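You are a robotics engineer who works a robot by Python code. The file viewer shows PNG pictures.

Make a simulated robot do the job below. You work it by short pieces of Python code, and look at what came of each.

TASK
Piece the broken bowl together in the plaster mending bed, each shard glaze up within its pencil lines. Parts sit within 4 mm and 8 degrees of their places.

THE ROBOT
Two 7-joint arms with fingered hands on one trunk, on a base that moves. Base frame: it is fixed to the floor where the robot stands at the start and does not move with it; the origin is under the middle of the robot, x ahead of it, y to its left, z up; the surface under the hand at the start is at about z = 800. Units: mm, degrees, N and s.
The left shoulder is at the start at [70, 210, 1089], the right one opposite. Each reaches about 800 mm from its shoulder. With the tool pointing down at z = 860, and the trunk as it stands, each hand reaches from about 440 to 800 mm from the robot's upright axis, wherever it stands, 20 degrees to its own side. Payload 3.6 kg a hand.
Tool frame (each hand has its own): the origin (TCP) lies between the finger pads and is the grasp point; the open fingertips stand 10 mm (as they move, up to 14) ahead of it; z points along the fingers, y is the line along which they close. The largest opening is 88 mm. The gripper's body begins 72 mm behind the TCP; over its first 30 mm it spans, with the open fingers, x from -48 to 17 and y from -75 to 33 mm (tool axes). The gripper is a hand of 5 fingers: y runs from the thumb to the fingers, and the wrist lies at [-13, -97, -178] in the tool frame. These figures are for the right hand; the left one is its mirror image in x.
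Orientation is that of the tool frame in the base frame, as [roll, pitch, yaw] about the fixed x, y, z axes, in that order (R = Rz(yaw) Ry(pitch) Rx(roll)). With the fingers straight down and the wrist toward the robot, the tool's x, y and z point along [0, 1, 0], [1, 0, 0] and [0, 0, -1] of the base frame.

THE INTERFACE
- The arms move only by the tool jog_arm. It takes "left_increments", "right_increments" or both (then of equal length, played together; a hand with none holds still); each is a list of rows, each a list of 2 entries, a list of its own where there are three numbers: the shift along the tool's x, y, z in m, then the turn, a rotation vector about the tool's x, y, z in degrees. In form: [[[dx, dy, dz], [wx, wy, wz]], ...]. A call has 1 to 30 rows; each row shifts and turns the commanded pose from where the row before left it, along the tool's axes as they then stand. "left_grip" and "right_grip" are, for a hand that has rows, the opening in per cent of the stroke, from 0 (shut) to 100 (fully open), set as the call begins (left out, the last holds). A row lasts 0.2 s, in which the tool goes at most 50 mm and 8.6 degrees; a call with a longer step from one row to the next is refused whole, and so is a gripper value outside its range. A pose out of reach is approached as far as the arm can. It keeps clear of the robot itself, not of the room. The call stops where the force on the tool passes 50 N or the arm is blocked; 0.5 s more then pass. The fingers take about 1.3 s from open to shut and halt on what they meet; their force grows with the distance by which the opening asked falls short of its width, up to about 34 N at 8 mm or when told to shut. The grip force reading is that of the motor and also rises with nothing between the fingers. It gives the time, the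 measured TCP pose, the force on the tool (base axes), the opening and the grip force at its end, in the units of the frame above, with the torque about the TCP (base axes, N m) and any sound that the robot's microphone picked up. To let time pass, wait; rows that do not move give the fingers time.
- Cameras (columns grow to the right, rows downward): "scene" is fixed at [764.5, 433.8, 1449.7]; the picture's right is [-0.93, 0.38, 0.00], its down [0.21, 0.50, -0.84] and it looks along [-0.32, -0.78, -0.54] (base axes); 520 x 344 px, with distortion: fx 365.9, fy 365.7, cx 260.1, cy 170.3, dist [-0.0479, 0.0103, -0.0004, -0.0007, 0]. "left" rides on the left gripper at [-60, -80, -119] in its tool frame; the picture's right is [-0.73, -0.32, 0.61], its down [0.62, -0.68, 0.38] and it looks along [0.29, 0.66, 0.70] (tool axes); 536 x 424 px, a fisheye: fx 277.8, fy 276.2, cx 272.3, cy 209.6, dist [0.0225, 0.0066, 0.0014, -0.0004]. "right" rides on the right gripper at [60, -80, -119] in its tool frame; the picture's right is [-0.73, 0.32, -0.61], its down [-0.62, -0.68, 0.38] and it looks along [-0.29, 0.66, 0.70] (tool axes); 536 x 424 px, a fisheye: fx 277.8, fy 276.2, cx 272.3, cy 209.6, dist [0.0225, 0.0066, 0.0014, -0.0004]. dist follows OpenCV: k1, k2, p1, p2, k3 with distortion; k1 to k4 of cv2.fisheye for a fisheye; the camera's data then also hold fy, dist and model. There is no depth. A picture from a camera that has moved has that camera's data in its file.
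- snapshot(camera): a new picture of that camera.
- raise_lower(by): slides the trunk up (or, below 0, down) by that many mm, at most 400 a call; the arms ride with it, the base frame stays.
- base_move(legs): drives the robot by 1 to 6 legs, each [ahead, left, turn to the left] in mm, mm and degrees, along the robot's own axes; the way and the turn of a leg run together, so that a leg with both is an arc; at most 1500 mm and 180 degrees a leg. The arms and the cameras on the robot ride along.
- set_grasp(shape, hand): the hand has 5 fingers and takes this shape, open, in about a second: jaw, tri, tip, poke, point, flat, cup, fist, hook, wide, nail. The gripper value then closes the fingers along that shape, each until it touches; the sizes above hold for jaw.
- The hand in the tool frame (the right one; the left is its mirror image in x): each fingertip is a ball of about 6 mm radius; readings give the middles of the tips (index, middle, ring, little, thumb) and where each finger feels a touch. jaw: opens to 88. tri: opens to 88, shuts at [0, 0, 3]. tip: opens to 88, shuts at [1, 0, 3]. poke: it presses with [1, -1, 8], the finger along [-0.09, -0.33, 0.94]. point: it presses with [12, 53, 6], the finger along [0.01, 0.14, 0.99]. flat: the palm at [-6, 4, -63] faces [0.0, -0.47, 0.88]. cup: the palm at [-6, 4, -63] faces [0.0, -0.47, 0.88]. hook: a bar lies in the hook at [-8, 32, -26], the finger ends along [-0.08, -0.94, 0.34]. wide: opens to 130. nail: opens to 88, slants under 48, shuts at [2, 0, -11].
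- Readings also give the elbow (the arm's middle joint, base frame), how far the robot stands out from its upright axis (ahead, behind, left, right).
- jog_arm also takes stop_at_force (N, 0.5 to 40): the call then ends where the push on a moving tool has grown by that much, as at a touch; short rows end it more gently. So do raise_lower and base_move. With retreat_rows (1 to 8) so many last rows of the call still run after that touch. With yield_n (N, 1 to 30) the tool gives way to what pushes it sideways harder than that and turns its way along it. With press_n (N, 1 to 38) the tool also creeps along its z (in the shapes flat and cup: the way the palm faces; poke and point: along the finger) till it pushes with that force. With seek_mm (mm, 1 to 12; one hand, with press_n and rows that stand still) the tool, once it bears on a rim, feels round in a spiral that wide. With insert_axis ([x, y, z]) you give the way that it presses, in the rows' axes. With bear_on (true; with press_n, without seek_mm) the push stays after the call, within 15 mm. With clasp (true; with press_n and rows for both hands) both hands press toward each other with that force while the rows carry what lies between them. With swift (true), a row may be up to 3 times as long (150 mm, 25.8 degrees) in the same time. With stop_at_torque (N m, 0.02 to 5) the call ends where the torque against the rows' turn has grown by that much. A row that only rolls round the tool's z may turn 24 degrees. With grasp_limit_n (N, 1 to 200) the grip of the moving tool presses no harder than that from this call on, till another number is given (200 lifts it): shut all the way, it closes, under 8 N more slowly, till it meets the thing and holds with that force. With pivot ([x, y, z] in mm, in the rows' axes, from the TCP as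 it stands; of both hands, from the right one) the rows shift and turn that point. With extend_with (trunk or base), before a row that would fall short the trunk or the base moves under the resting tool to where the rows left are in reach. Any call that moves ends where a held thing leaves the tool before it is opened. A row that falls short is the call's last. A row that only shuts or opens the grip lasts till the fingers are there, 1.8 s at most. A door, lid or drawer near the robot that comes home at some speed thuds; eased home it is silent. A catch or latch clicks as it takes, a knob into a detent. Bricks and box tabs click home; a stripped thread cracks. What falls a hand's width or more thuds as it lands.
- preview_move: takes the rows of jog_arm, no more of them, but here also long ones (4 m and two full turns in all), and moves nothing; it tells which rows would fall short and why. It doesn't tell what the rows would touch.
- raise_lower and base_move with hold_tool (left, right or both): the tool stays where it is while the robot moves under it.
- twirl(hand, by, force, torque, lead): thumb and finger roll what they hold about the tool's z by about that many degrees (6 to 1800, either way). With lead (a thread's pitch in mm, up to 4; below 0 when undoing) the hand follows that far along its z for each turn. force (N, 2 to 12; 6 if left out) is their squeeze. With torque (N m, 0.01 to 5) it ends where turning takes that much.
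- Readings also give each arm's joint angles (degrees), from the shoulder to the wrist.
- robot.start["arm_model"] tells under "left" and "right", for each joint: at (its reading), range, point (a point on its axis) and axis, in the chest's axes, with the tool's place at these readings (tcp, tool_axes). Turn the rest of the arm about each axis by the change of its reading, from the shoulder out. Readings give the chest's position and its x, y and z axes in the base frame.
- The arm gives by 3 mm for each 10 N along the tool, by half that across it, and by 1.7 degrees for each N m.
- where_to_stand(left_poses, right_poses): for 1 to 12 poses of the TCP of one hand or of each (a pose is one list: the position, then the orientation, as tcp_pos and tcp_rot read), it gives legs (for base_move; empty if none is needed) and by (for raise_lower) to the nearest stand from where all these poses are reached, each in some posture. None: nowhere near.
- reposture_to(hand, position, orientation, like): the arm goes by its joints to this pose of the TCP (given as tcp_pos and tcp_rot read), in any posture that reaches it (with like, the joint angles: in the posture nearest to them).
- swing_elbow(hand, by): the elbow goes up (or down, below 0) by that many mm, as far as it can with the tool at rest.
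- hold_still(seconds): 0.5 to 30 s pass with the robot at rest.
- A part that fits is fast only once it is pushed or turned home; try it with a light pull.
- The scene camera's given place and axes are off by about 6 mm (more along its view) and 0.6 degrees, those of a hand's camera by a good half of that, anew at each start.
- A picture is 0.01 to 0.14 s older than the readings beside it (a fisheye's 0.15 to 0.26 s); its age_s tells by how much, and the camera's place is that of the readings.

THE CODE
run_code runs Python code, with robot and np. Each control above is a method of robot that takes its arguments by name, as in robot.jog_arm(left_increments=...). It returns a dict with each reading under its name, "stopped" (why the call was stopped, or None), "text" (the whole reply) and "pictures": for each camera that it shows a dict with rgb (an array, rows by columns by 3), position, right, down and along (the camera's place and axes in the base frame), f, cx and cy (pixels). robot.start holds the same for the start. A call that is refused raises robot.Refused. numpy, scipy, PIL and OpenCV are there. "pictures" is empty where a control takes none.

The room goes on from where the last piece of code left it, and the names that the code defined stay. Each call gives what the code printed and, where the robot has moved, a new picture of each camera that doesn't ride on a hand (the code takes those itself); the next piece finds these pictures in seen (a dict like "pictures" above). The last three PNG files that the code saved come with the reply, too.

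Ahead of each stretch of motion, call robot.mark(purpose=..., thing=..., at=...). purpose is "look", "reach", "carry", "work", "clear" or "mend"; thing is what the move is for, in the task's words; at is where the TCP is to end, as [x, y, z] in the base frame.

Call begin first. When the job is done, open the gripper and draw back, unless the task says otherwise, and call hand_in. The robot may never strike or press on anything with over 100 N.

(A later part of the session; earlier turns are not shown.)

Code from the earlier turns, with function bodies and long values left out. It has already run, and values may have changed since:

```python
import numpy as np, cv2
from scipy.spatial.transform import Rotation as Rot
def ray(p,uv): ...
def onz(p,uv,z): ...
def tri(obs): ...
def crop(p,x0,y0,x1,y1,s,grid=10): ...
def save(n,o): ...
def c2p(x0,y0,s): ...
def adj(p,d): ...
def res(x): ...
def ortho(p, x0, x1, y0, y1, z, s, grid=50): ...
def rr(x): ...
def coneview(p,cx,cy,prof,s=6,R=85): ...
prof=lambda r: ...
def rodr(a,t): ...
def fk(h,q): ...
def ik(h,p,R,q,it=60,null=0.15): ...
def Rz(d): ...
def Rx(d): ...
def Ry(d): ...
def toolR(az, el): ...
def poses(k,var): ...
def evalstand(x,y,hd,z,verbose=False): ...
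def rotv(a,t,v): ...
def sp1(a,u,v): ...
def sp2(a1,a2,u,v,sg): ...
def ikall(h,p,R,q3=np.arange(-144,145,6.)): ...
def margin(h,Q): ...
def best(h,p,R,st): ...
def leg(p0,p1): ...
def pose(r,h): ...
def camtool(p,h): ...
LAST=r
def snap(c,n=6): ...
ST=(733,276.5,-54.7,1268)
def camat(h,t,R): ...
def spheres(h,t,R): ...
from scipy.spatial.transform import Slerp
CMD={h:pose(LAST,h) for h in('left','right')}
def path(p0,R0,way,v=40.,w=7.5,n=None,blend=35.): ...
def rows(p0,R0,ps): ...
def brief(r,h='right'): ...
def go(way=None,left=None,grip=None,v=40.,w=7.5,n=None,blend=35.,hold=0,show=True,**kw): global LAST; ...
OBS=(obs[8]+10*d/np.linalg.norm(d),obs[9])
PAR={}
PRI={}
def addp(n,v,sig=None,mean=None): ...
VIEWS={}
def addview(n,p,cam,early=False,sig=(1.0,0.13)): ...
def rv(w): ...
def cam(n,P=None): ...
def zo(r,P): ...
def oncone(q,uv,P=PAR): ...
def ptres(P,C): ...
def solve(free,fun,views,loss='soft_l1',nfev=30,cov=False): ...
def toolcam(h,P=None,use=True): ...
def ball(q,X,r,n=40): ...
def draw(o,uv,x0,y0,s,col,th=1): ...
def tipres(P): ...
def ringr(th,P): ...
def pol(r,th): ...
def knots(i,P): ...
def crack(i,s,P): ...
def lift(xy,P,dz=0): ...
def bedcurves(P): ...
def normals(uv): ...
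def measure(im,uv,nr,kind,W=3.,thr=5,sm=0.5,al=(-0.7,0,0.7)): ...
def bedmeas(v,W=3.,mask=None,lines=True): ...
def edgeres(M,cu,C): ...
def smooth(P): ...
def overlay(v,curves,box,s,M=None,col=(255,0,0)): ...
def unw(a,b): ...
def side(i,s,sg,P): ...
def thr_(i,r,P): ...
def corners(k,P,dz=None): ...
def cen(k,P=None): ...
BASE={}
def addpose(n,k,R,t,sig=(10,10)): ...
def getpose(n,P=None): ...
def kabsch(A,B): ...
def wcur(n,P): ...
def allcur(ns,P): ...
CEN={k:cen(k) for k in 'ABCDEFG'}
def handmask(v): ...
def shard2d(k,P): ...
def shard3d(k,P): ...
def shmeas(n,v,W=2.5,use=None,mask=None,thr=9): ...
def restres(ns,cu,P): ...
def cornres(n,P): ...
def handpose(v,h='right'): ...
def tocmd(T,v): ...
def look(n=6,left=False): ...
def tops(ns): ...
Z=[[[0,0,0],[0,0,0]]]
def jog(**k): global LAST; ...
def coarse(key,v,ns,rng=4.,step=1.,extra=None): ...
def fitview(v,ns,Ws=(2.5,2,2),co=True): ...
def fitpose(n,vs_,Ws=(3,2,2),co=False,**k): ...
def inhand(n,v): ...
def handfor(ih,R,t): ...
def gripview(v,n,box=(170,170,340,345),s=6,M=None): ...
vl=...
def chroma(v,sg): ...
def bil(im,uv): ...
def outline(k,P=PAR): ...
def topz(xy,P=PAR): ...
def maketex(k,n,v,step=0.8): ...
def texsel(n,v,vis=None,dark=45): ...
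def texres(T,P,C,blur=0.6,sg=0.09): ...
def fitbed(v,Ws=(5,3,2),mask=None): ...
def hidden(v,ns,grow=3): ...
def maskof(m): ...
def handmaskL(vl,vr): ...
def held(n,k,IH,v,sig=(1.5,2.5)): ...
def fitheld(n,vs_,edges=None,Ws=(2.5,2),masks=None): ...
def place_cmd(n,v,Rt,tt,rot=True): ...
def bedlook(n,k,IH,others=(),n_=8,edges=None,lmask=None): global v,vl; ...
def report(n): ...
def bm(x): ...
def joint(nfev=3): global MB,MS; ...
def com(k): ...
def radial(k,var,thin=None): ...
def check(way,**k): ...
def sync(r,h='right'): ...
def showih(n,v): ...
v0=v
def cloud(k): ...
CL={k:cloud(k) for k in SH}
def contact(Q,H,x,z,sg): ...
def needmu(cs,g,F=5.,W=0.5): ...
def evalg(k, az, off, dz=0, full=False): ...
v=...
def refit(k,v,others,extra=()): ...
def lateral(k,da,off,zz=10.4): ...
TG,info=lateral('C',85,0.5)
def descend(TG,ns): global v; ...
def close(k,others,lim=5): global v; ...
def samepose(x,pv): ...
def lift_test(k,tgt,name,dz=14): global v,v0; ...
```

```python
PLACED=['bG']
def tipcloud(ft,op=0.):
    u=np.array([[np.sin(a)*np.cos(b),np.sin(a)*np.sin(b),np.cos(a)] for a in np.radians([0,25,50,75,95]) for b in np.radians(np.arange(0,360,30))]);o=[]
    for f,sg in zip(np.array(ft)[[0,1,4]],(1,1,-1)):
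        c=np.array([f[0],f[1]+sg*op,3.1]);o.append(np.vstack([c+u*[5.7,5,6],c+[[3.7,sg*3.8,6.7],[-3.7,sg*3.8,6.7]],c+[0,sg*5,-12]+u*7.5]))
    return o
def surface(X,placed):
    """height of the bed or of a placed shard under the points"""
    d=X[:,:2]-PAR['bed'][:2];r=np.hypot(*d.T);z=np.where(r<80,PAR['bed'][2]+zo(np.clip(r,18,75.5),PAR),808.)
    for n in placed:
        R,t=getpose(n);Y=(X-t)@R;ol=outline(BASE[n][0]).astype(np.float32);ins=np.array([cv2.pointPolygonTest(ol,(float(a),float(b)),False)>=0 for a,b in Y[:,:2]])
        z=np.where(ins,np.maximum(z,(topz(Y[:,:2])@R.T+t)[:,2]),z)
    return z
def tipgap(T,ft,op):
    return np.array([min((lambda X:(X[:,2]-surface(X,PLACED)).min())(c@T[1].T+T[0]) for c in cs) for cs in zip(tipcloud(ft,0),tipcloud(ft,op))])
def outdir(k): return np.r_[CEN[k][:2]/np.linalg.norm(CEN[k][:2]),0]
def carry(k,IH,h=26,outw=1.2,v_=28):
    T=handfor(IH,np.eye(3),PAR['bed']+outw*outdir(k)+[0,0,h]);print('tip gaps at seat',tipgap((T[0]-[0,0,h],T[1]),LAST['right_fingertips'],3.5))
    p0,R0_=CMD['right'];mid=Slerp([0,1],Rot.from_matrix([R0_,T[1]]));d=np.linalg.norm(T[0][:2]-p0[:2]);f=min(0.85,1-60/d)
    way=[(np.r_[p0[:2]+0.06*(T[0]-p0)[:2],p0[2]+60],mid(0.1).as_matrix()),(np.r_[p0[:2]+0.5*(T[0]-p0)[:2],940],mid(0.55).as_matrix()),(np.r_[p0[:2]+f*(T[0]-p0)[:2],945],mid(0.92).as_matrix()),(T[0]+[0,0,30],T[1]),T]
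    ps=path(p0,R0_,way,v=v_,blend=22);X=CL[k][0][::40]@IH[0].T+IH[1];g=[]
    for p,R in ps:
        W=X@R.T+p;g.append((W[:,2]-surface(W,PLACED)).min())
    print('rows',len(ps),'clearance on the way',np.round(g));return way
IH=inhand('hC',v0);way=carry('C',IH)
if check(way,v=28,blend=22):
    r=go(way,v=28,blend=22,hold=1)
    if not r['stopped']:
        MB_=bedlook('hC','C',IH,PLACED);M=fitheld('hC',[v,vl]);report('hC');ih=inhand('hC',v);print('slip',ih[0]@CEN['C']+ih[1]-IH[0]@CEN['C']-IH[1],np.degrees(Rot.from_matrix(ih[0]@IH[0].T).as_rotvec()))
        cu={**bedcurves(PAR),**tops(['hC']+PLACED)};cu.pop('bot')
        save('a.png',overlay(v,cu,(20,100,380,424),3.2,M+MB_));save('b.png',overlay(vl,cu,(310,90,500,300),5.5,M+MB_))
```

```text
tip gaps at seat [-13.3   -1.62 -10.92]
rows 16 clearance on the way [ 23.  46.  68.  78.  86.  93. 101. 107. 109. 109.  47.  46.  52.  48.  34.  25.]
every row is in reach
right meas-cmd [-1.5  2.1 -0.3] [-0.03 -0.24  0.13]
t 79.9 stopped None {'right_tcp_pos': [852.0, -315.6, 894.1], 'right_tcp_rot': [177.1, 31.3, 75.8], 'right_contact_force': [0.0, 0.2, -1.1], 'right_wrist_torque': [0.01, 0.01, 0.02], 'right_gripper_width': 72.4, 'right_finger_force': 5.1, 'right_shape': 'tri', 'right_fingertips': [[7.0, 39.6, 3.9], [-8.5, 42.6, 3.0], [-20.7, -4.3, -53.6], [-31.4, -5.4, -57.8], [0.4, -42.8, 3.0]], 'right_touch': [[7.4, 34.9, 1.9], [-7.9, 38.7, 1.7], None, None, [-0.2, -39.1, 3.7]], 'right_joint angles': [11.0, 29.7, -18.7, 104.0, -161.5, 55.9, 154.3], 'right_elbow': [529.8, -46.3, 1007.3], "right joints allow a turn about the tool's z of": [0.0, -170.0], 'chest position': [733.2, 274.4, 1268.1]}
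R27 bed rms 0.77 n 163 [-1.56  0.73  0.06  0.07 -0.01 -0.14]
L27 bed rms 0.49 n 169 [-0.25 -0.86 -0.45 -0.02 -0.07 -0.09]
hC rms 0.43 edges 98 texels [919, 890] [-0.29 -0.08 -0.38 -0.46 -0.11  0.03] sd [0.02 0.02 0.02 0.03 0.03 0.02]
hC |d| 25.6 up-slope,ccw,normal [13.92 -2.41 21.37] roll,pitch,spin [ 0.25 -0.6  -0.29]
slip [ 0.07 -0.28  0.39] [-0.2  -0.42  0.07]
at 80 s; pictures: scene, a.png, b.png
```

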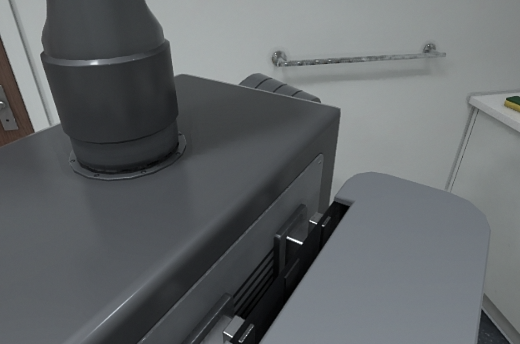

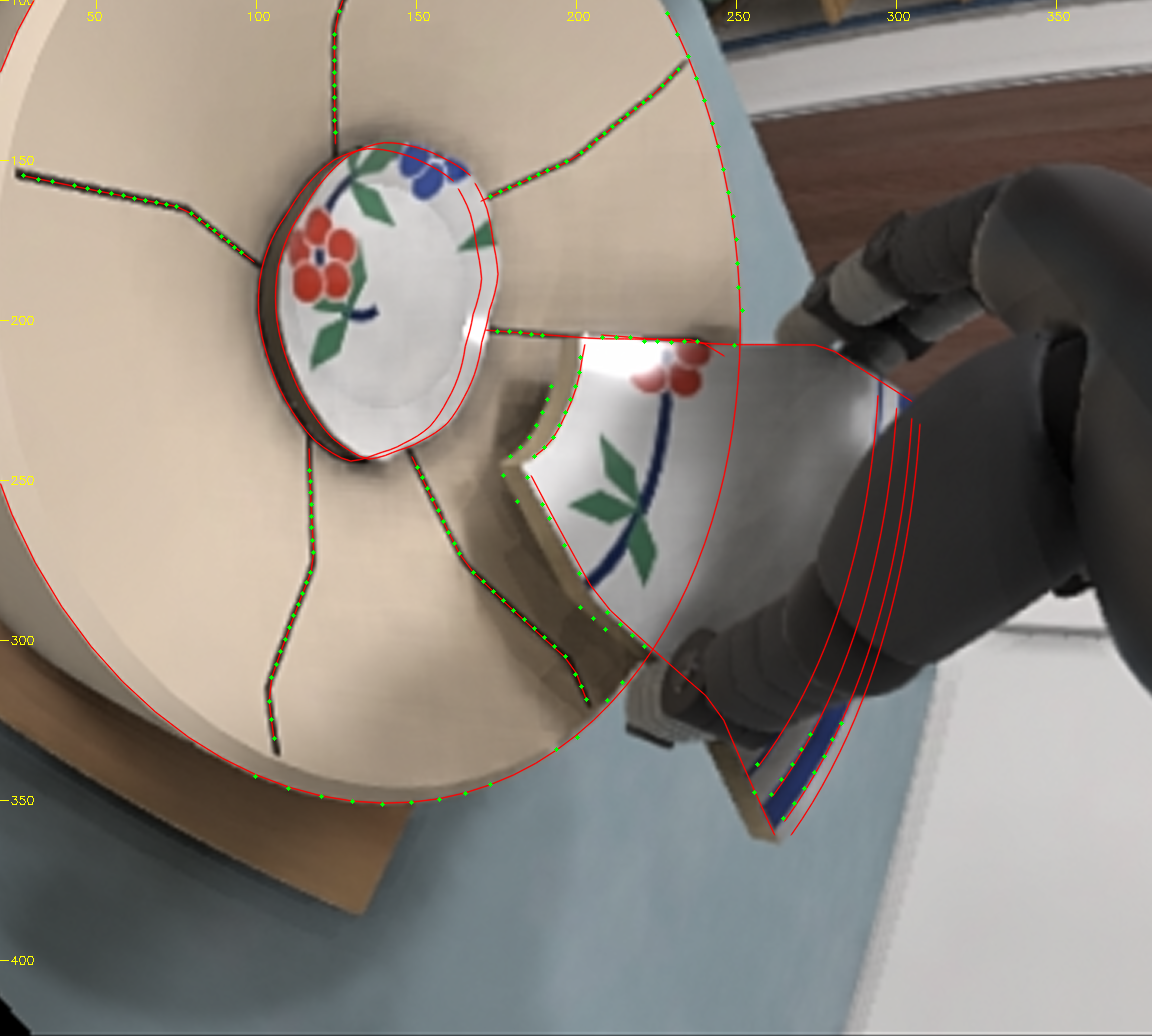

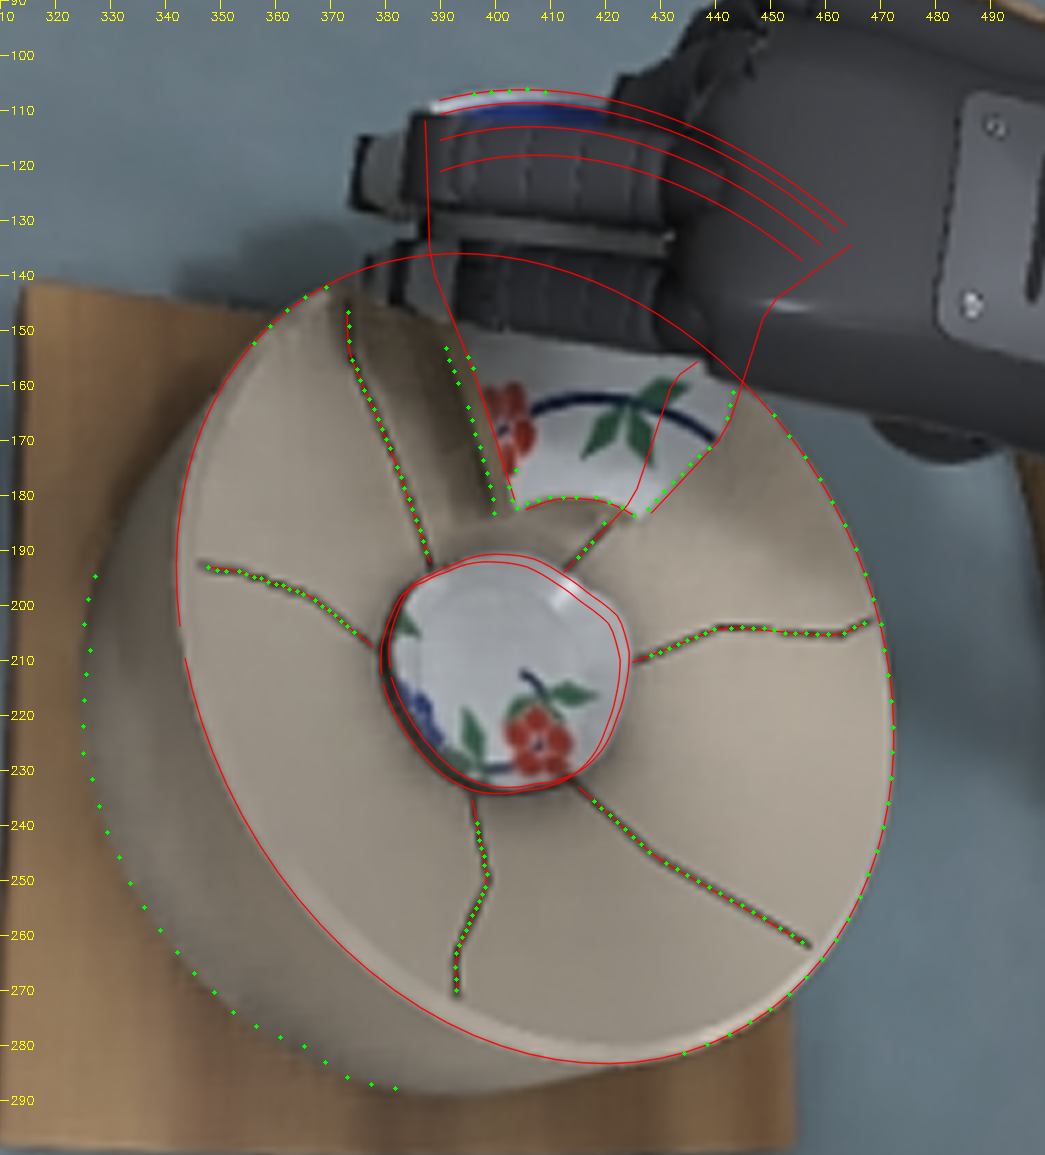

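```python
def resid(n,dt):
    k=BASE[n][0];R,t=getpose(n);d=R@CEN[k]+t-PAR['bed']-CEN[k]-dt;return d,np.degrees(Rot.from_matrix(R).as_rotvec())
def bedviews(n,M=None):
    cu={**bedcurves(PAR),**tops(sorted(set([n]+PLACED)))};cu.pop('bot');cu.pop('top')
    cu={k:x for k,x in cu.items() if k[1] not in('bin','bout')}
    save('a.png',overlay(v,cu,(20,100,380,424),3.2,M));save('b.png',overlay(vl,cu,(310,100,500,310),5.5,M));save('c.png',crop(VIEWS[vl],310,100,500,310,5.5))
def lower(k,dxy,op=3.,extra=0.3,n=None):
    global IH,DT
    nm='h'+k;IH=inhand(nm,v);T=handfor(IH,np.eye(3),PAR['bed']+dxy);g=tipgap(T,LAST['right_fingertips'],op);h=-g.min()+extra;DT=dxy+[0,0,h];print('gaps',g,'release height',round(h,1))
    c=tocmd((T[0]+[0,0,h],T[1]),v)
    if not check([c],v=6,n=n):return
    r=go([c],v=6,n=n,hold=2)
    MB_=bedlook(nm,k,IH,PLACED);M=fitheld(nm,[v,vl]);print('off the release pose',*resid(nm,DT));bedviews(nm)
lower('C',1.2*outdir('C'))
```

```text
gaps [-12.36  -1.05 -10.12] release height 12.7
every row is in reach
right meas-cmd [ 0.3  1.7 -0.3] [ 0.14 -0.08 -0.15]
t 81.2 stopped None {'right_tcp_pos': [856.1, -317.0, 881.3], 'right_tcp_rot': [177.8, 30.6, 76.0], 'right_contact_force': [-0.1, 0.6, 0.4], 'right_mean force': [-0.14, 0.0, -0.55], 'right_wrist_torque': [0.0, -0.05, 0.01], 'right_gripper_width': 71.5, 'right_finger_force': 5.0, 'right_shape': 'tri', 'right_fingertips': [[6.9, 40.3, 2.8], [-8.5, 42.6, 3.0], [-20.7, -4.3, -53.6], [-31.4, -5.4, -57.8], [-1.1, -43.5, 1.7]], 'right_touch': [[8.4, 36.9, 2.8], [-8.0, 39.2, 2.4], None, None, [-1.5, -39.0, 2.4]], 'right_joint angles': [11.6, 28.6, -19.3, 101.2, -161.5, 54.8, 153.7], 'right_elbow': [537.0, -44.5, 1005.8], "right joints allow a turn about the tool's z of": [0.0, -170.0], 'chest position': [733.2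, 274.5, 1268.2]}
R28 bed rms 0.83 n 156 [-2.6   0.25 -1.84  0.13  0.   -0.14]
L28 bed rms 0.49 n 159 [-0.19 -0.93 -0.67 -0.02 -0.05 -0.09]
hC rms 0.36 edges 101 texels [919, 896] [-0.42 -0.29  0.4   0.    0.11  0.25] sd [0.01 0.01 0.02 0.04 0.05 0.02]
off the release pose [ 0.67 -0.18 -0.26] [0.22 0.27 0.11]
at 81 s; pictures: scene, a.png, b.png, c.png
```

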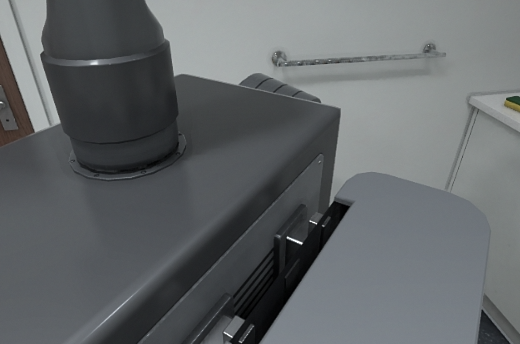

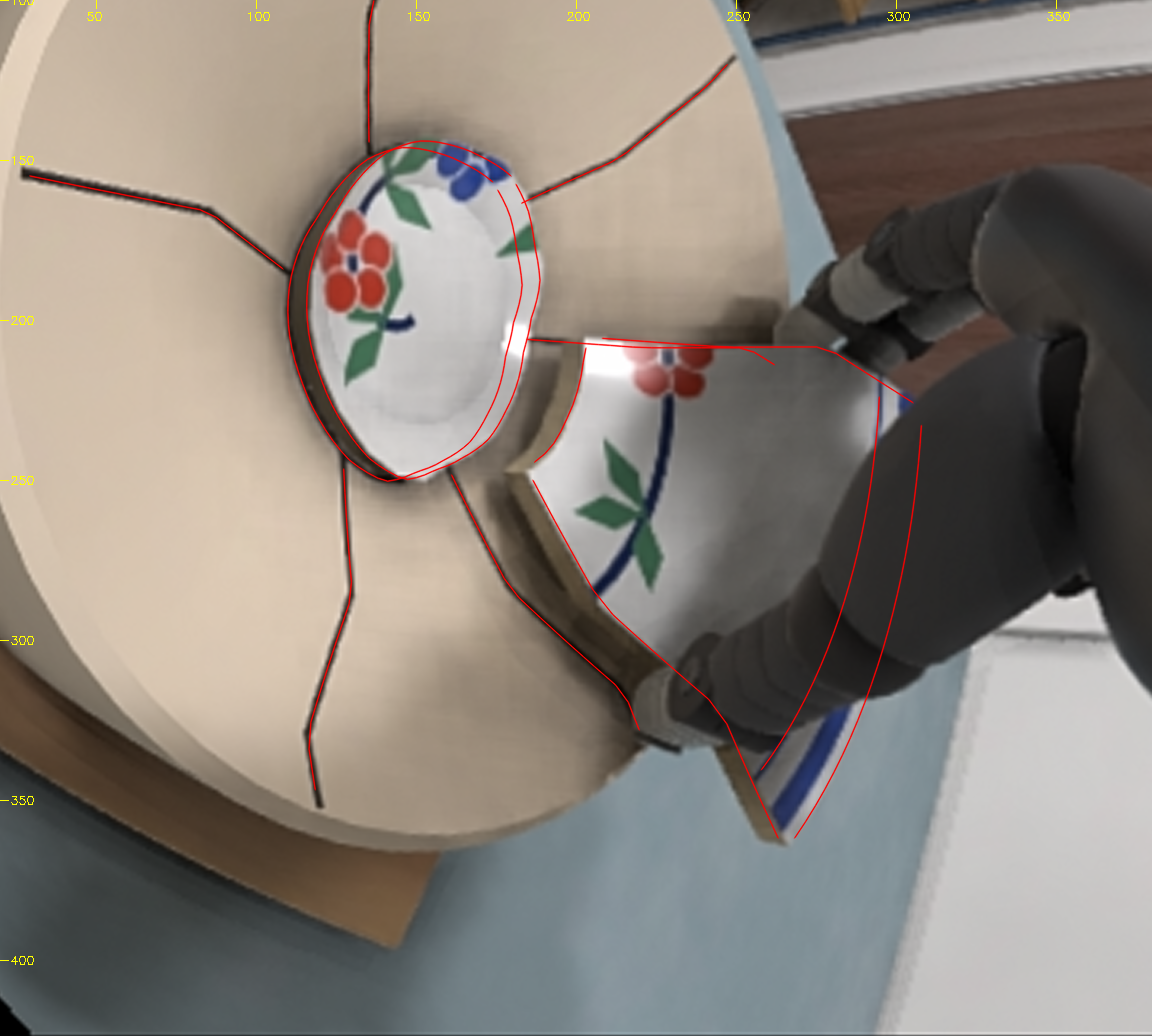

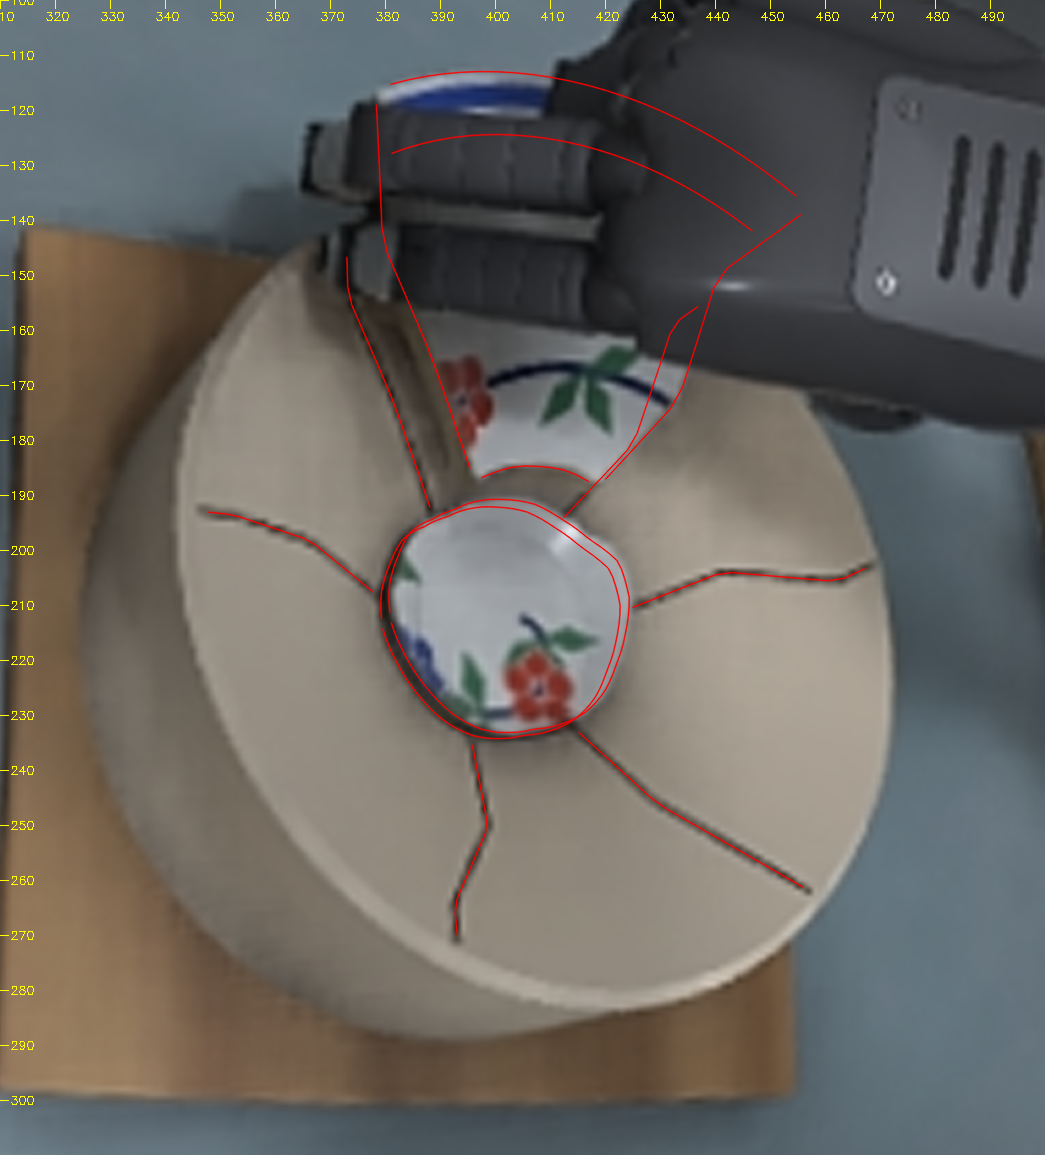

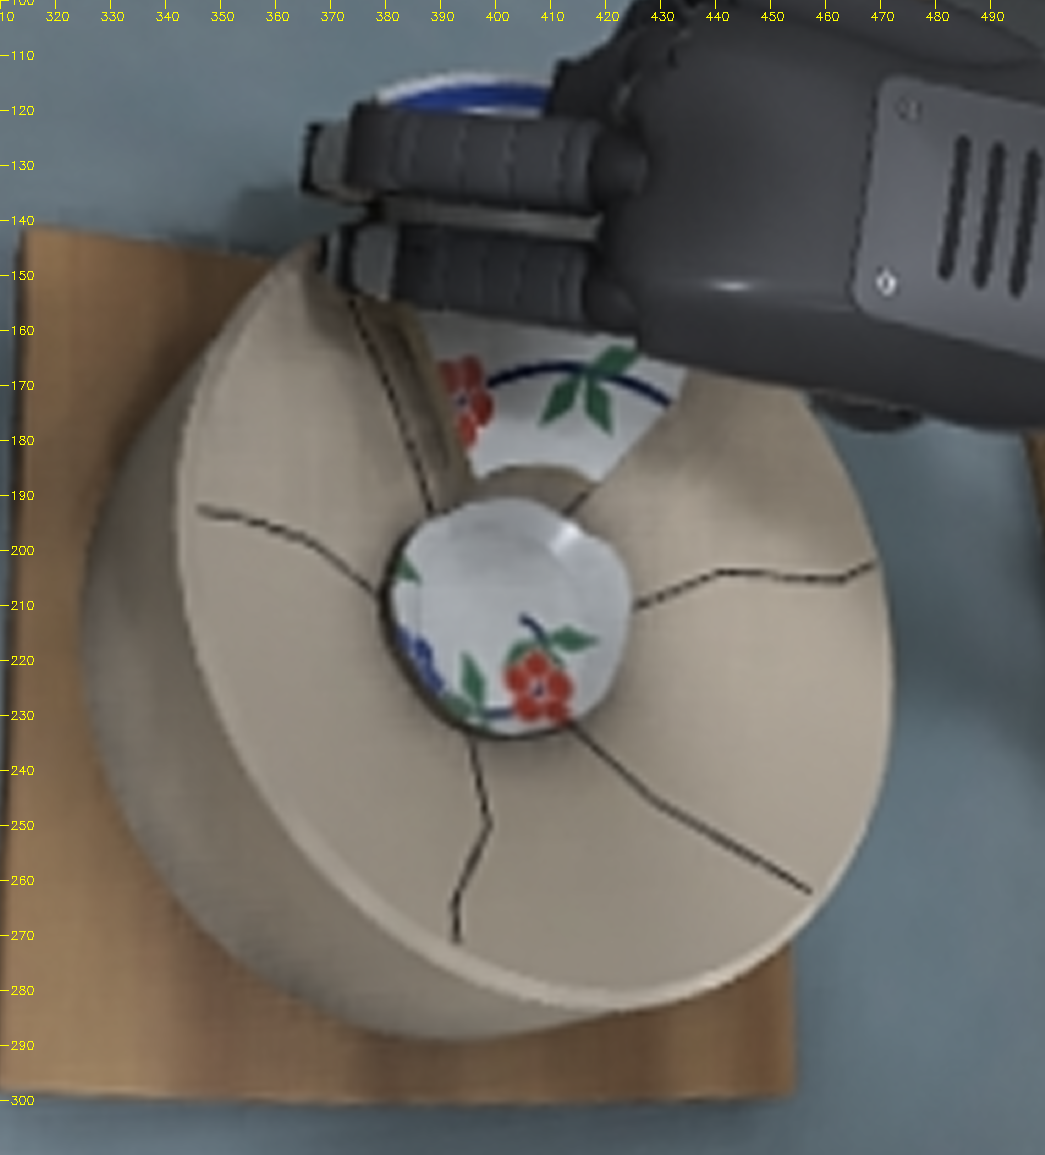

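```python
def release(k,grip):
    jog(right_increments=Z*2,right_grip=float(grip))
    n='b'+k;addpose(n,k,np.eye(3),PAR['bed']+1.5*outdir(k)+[0,0,0.9],(4,6))
    MB_=bedlook(n,k,None,PLACED);seat(n);bedviews(n)
def seat(n,vs_=None):
    vs_=vs_ or [v,vl];k=BASE[n][0];x0=PAR[n].copy();bs=None;th=np.degrees(np.arctan2(CEN[k][1],CEN[k][0]));B=Rz(th)@Ry(-31.7);C={x:cam(x) for x in vs_};T_=[texsel(n,x) for x in vs_]
    for a in np.arange(-3,9,1.5):
        for b in np.arange(-4.5,4.6,1.5):
            for h in(0,3,6):
                PAR[n]=x0+np.r_[B@[a,b,h],0,0,0];e=np.mean(texres(T_,PAR,C,blur=1.0)**2)
                if bs is None or e<bs[0]:bs=(e,PAR[n].copy())
    PAR[n]=bs[1];M=fitheld(n,vs_,Ws=(3,2.5,2));report(n);return M
release('C',95)
```

```text
t 82.9 stopped None {'right_tcp_pos': [856.3, -317.1, 881.4], 'right_tcp_rot': [177.8, 30.6, 76.0], 'right_contact_force': [-0.6, 0.7, 0.4], 'right_mean force': [-0.74, 0.31, 0.12], 'right_wrist_torque': [-0.01, 0.0, -0.02], 'right_gripper_width': 81.6, 'right_finger_force': 0.0, 'right_shape': 'tri', 'right_fingertips': [[7.0, 47.0, 3.1], [-6.7, 48.3, 3.4], [-20.6, -6.4, -46.9], [-29.2, -7.7, -53.6], [0.4, -48.6, 2.2]], 'right_joint angles': [11.6, 28.6, -19.3, 101.2, -161.5, 54.8, 153.6], 'right_elbow': [537.0, -44.5, 1005.8], "right joints allow a turn about the tool's z of": [0.0, -170.0], 'chest position': [733.2, 274.6, 1268.1]}
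R29 bed rms 0.95 n 134 [-2.    0.17 -2.16  0.06  0.04 -0.14]
L29 bed rms 0.49 n 137 [-0.42 -0.58 -0.69 -0.08 -0.05 -0.1 ]
bC rms 0.47 edges 109 texels [919, 919] [ 0.78  2.24 -1.07 -0.02 -0.11  0.23] sd [0.01 0.02 0.02 0.03 0.03 0.02]
bC |d| 0.9 up-slope,ccw,normal [-0.8   0.36  0.3 ] roll,pitch,spin [ 0.22 -0.    0.14]
at 83 s; pictures: scene, a.png, b.png, c.png
```

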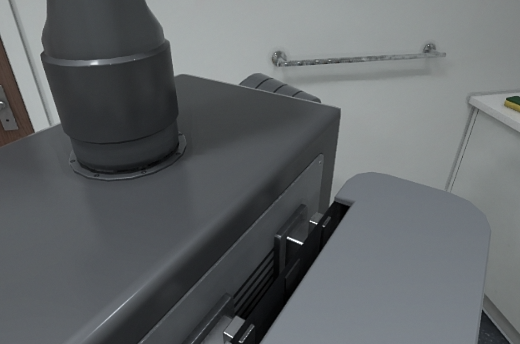

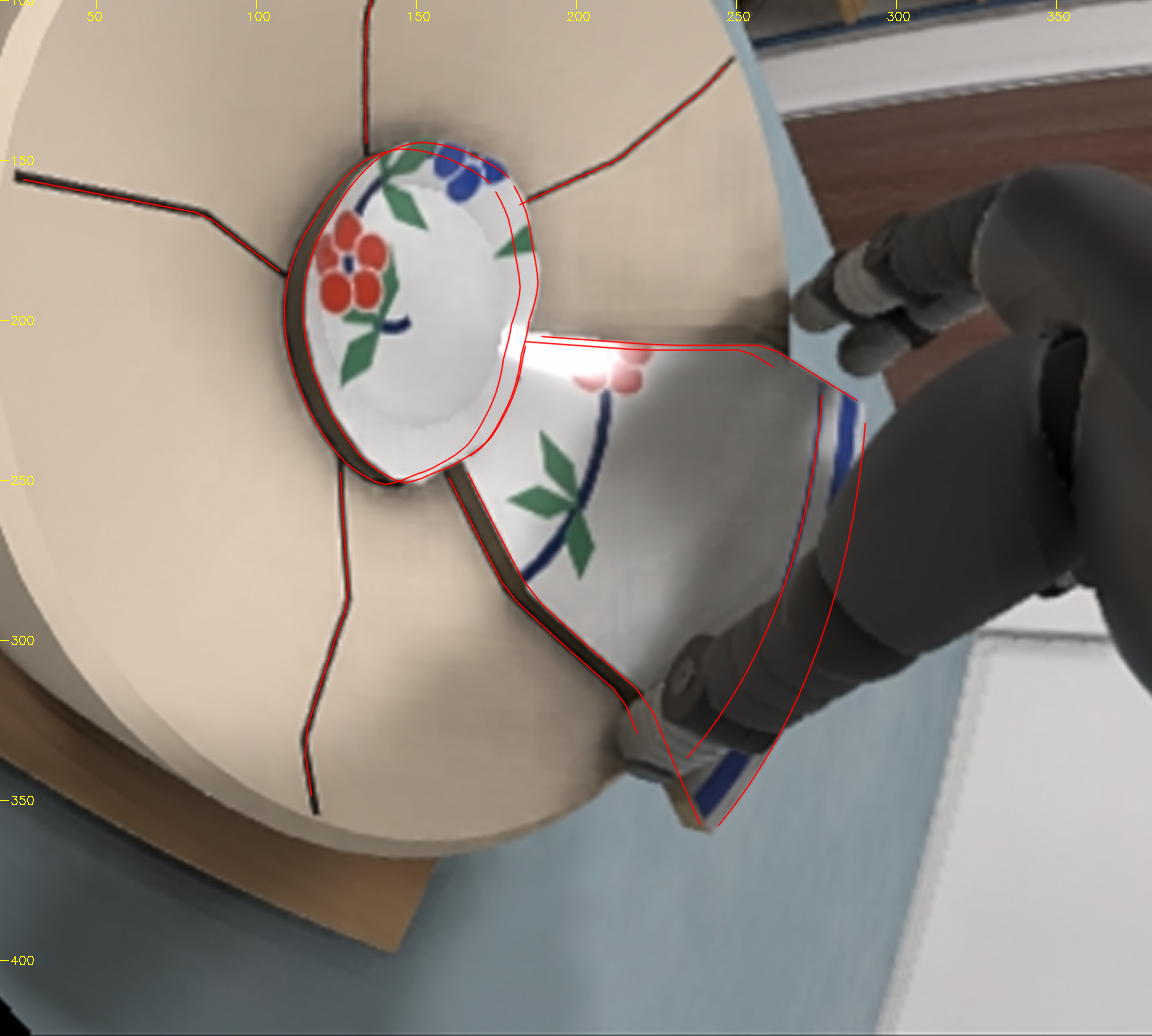

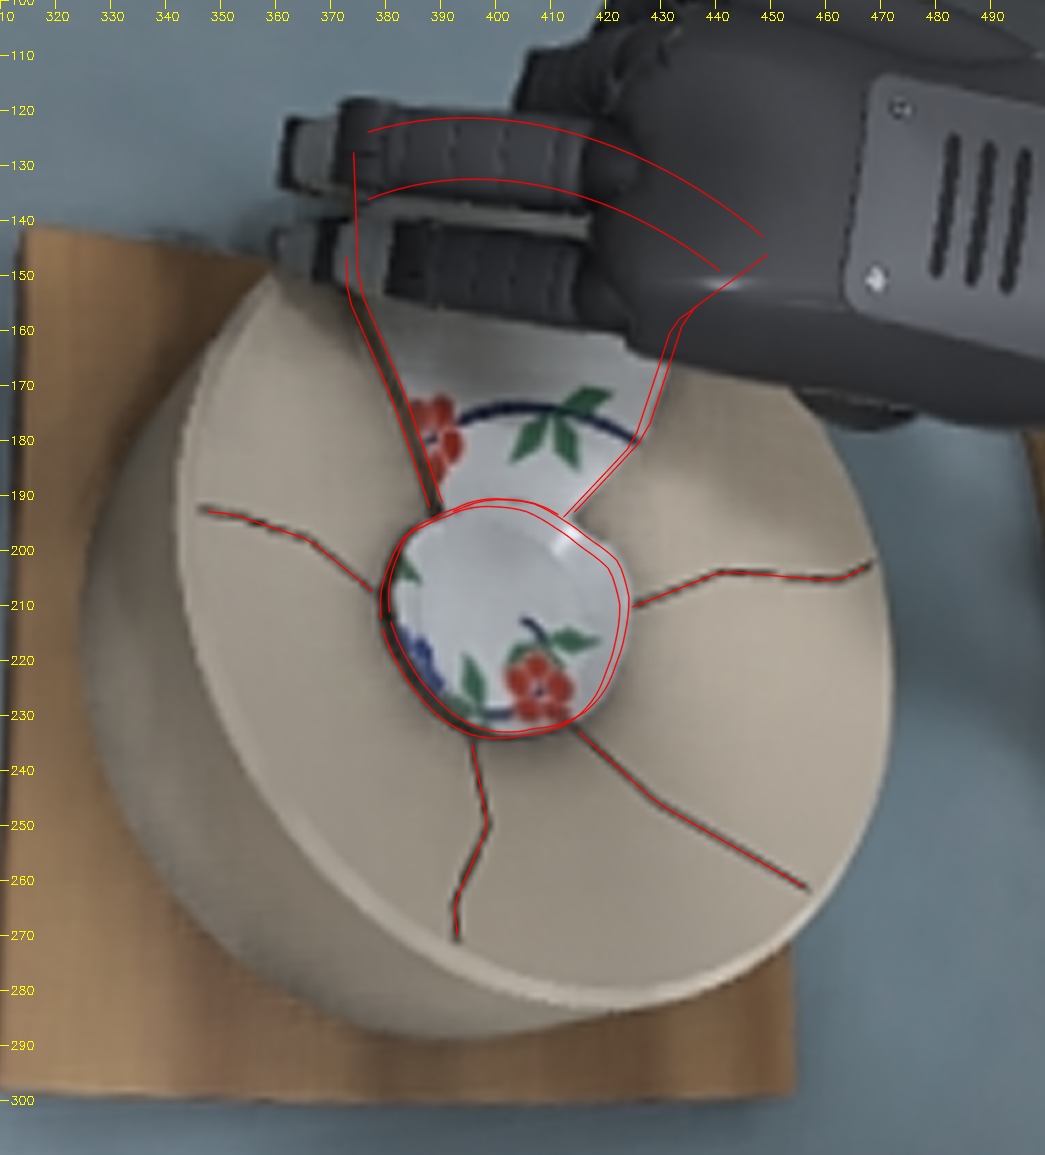

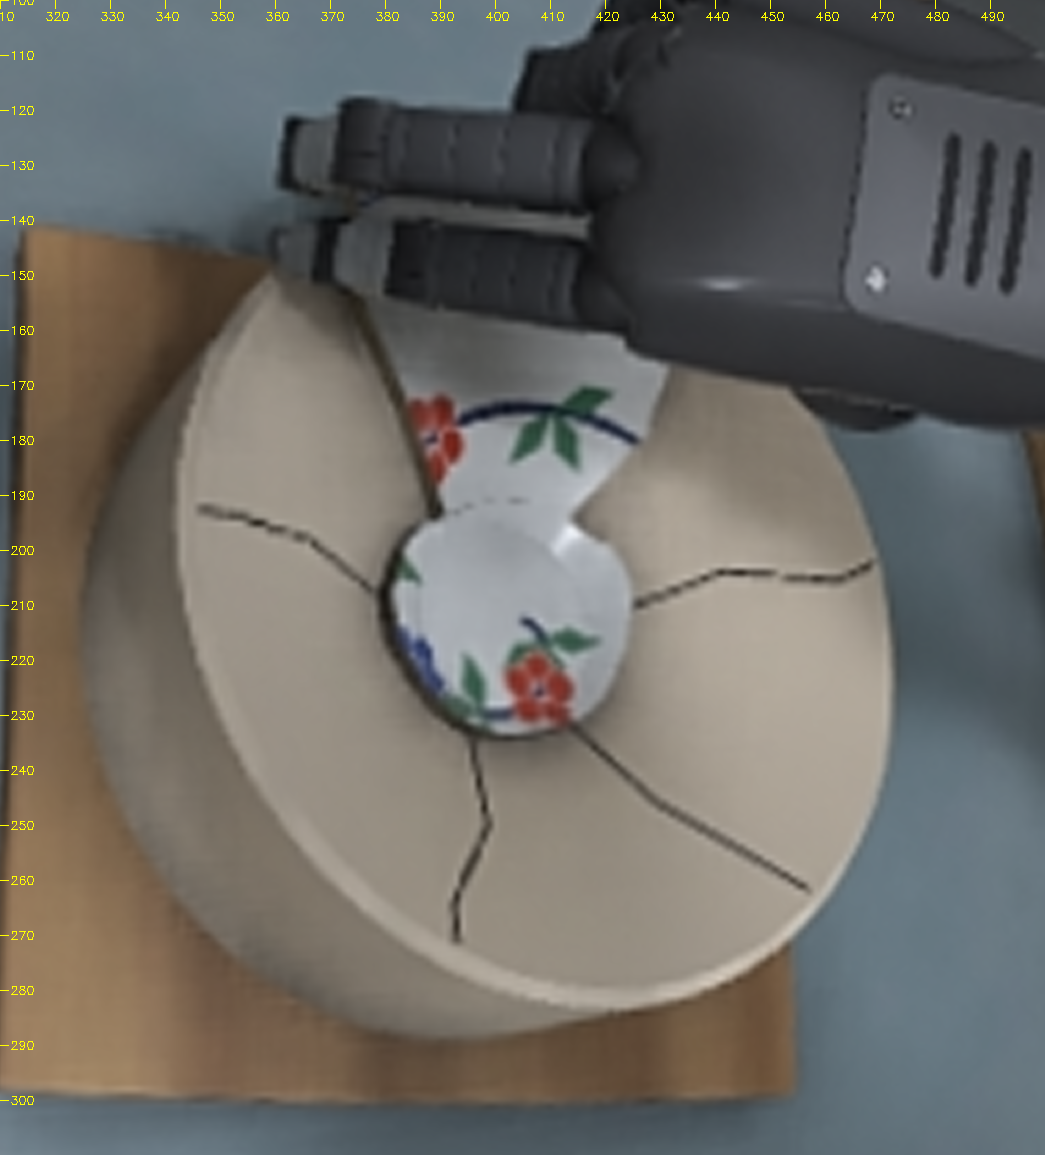

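```python
PLACED=['bG','bC']
def placeT(k,T,h=15):
    R,t=getpose('t'+k);ih=(T[1].T@R,T[1].T@(t-T[0]));return handfor(ih,np.eye(3),PAR['bed']+[0,0,h])
for k,da,off in(('D',85,5),('D',95,8),('A',265,3),('A',105,13),('A',85,-11),('F',245,0),('F',300,11),('B',270,5),('E',135,1),('E',115,-1),('E',225,-2)):
    T,info=lateral(k,da,off);Tp=placeT(k,T);print(k,da,off,info['ang'],info['h'],'tip gaps',tipgap(placeT(k,T,0),np.array([[7.3,info['y'][2]-1,3],[-7.3,info['y'][1]-1,3],[0,0,0],[0,0,0],[0,info['y'][0]+1,3]]),3))
    print('    ',[(z,round(best('right',*T,ST[:3]+(z,))[0]),round(best('right',*Tp,ST[:3]+(z,))[0])) for z in(1170,1220,1268,1320,1370)],best('right',*T,ST)[1],best('right',*Tp,ST)[1])
print([(z,round(best('left',*OBS,ST[:3]+(z,))[0])) for z in(1170,1220,1268,1300,1320,1370)])
```

```text
D 85 5 [ 9. 11. 10.] [0.74 0.52 0.65] tip gaps [-13.89 -11.64  -6.65]
     [(1170, 32, 2), (1220, 41, 2), (1268, 40, 5), (1320, 42, 12), (1370, 48, 15)] [-19.34  98.42 -66.    95.41 123.65  32.06  -0.51] [  8.11 -10.39   0.   101.12 -47.23 -75.53   3.53]
D 95 8 [17. 27. 15.] [0.78 0.3  0.65] tip gaps [-13.15 -12.42   0.46]
     [(1170, 32, 3), (1220, 41, 4), (1268, 50, 6), (1320, 52, 11), (1370, 47, 18)] [  7.18  97.18 -90.    91.33 104.06  28.59   6.51] [  93.47   33.1  -138.    103.7    40.65  -74.68   92.13]
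A 265 3 [17. 18. 17.] [0.48 0.3  0.35] tip gaps [-6.87 -9.35 -8.38]
     [(1170, 21, -5), (1220, 28, -4), (1268, 35, -5), (1320, 45, -99), (1370, 57, -99)] [  36.3    96.46 -108.    108.59   46.32   14.94    6.17] [  82.27   20.35 -144.     43.17  164.61  -85.5  -100.65]
A 105 13 [10. 19. 18.] [0.61 0.39 0.  ] tip gaps [-9.21 -5.55 65.49]
     [(1170, 7, 0), (1220, 3, 2), (1268, 3, 3), (1320, 7, 3), (1370, 12, 5)] [ 79.42 -20.   144.   121.29 -37.62 -14.34  -6.25] [  98.07   17.31 -144.     91.87   86.76  -76.93  115.14]
A 85 -11 [16. 19. 18.] [0.48 0.35 0.39] tip gaps [-10.14  -6.8   -8.5 ]
     [(1170, 14, -10), (1220, 7, -7), (1268, 8, -5), (1320, 11, -3), (1370, 15, -1)] [  79.55  -15.4   138.    112.36 -100.11  -22.61   65.81] [  90.77    9.27 -144.     73.2    96.32  -86.44  121.9 ]
F 245 0 [13. 17. 18.] [0.48 0.7  0.74] tip gaps [-12.21 -10.41  65.21]
     [(1170, 39, 9), (1220, 39, 9), (1268, 33, 10), (1320, 16, 14), (1370, -99, 15)] [ 53.36  18.73 102.    55.18 -91.16 -45.51  54.15] [  89.9    20.42 -132.     87.18 -119.79   70.71   11.15]
F 300 11 [21. 21. 14.] [1.   0.43 0.65] tip gaps [ -2.52 -15.06  -4.46]
     [(1170, 49, 7), (1220, 51, 10), (1268, 42, 26), (1320, 28, 31), (1370, 2, 35)] [  43.43   83.16 -102.     63.9    41.28  -18.69  103.3 ] [  5.45   5.83 -12.    98.73 -29.   -55.34  74.42]
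B 270 5 [18. 21. 22.] [0.13 0.13 0.17] tip gaps [ -7.56 -11.34 -10.65]
     [(1170, 33, 28), (1220, 36, 33), (1268, 37, 40), (1320, 36, 49), (1370, 34, 54)] [-28.72  97.99 -54.    90.53  -5.75  44.14  10.63] [  63.39   52.72 -102.    103.86   10.38  -35.9   121.24]
E 135 1 [29. 28. 29.] [1.   0.78 0.39] tip gaps [-3.8  -8.01 70.97]
     [(1170, 22, 3), (1220, 23, 7), (1268, 25, 9), (1320, 27, 9), (1370, 20, 11)] [  71.06    1.92  120.     71.63 -101.3   -22.28   31.77] [  95.2    18.6  -138.     79.43  110.45  -71.56  125.24]
E 115 -1 [16. 28. 27.] [0.35 0.52 0.22] tip gaps [-6.65 -6.48 64.37]
     [(1170, 24, -5), (1220, 26, -2), (1268, 27, 0), (1320, 23, 2), (1370, -99, 3)] [  70.81    5.05  120.     60.03 -130.7   -36.86   76.13] [  92.67    9.99 -144.     64.64  127.21  -80.63  130.27]
E 225 -2 [30. 30. 22.] [1.   0.26 0.78] tip gaps [-7.97 -4.27 71.11]
     [(1170, 55, 34), (1220, 55, 39), (1268, 47, 41), (1320, 34, 45), (1370, 15, 48)] [ 14.43  76.85 -54.    68.76 113.97 -13.23 -28.62] [  71.21   54.32 -102.     99.71   79.73  -40.32   46.08]
[(1170, 33), (1220, 33), (1268, 35), (1300, 30), (1320, 26), (1370, 11)]
at 83 s; pictures: none, as the robot has not moved
```

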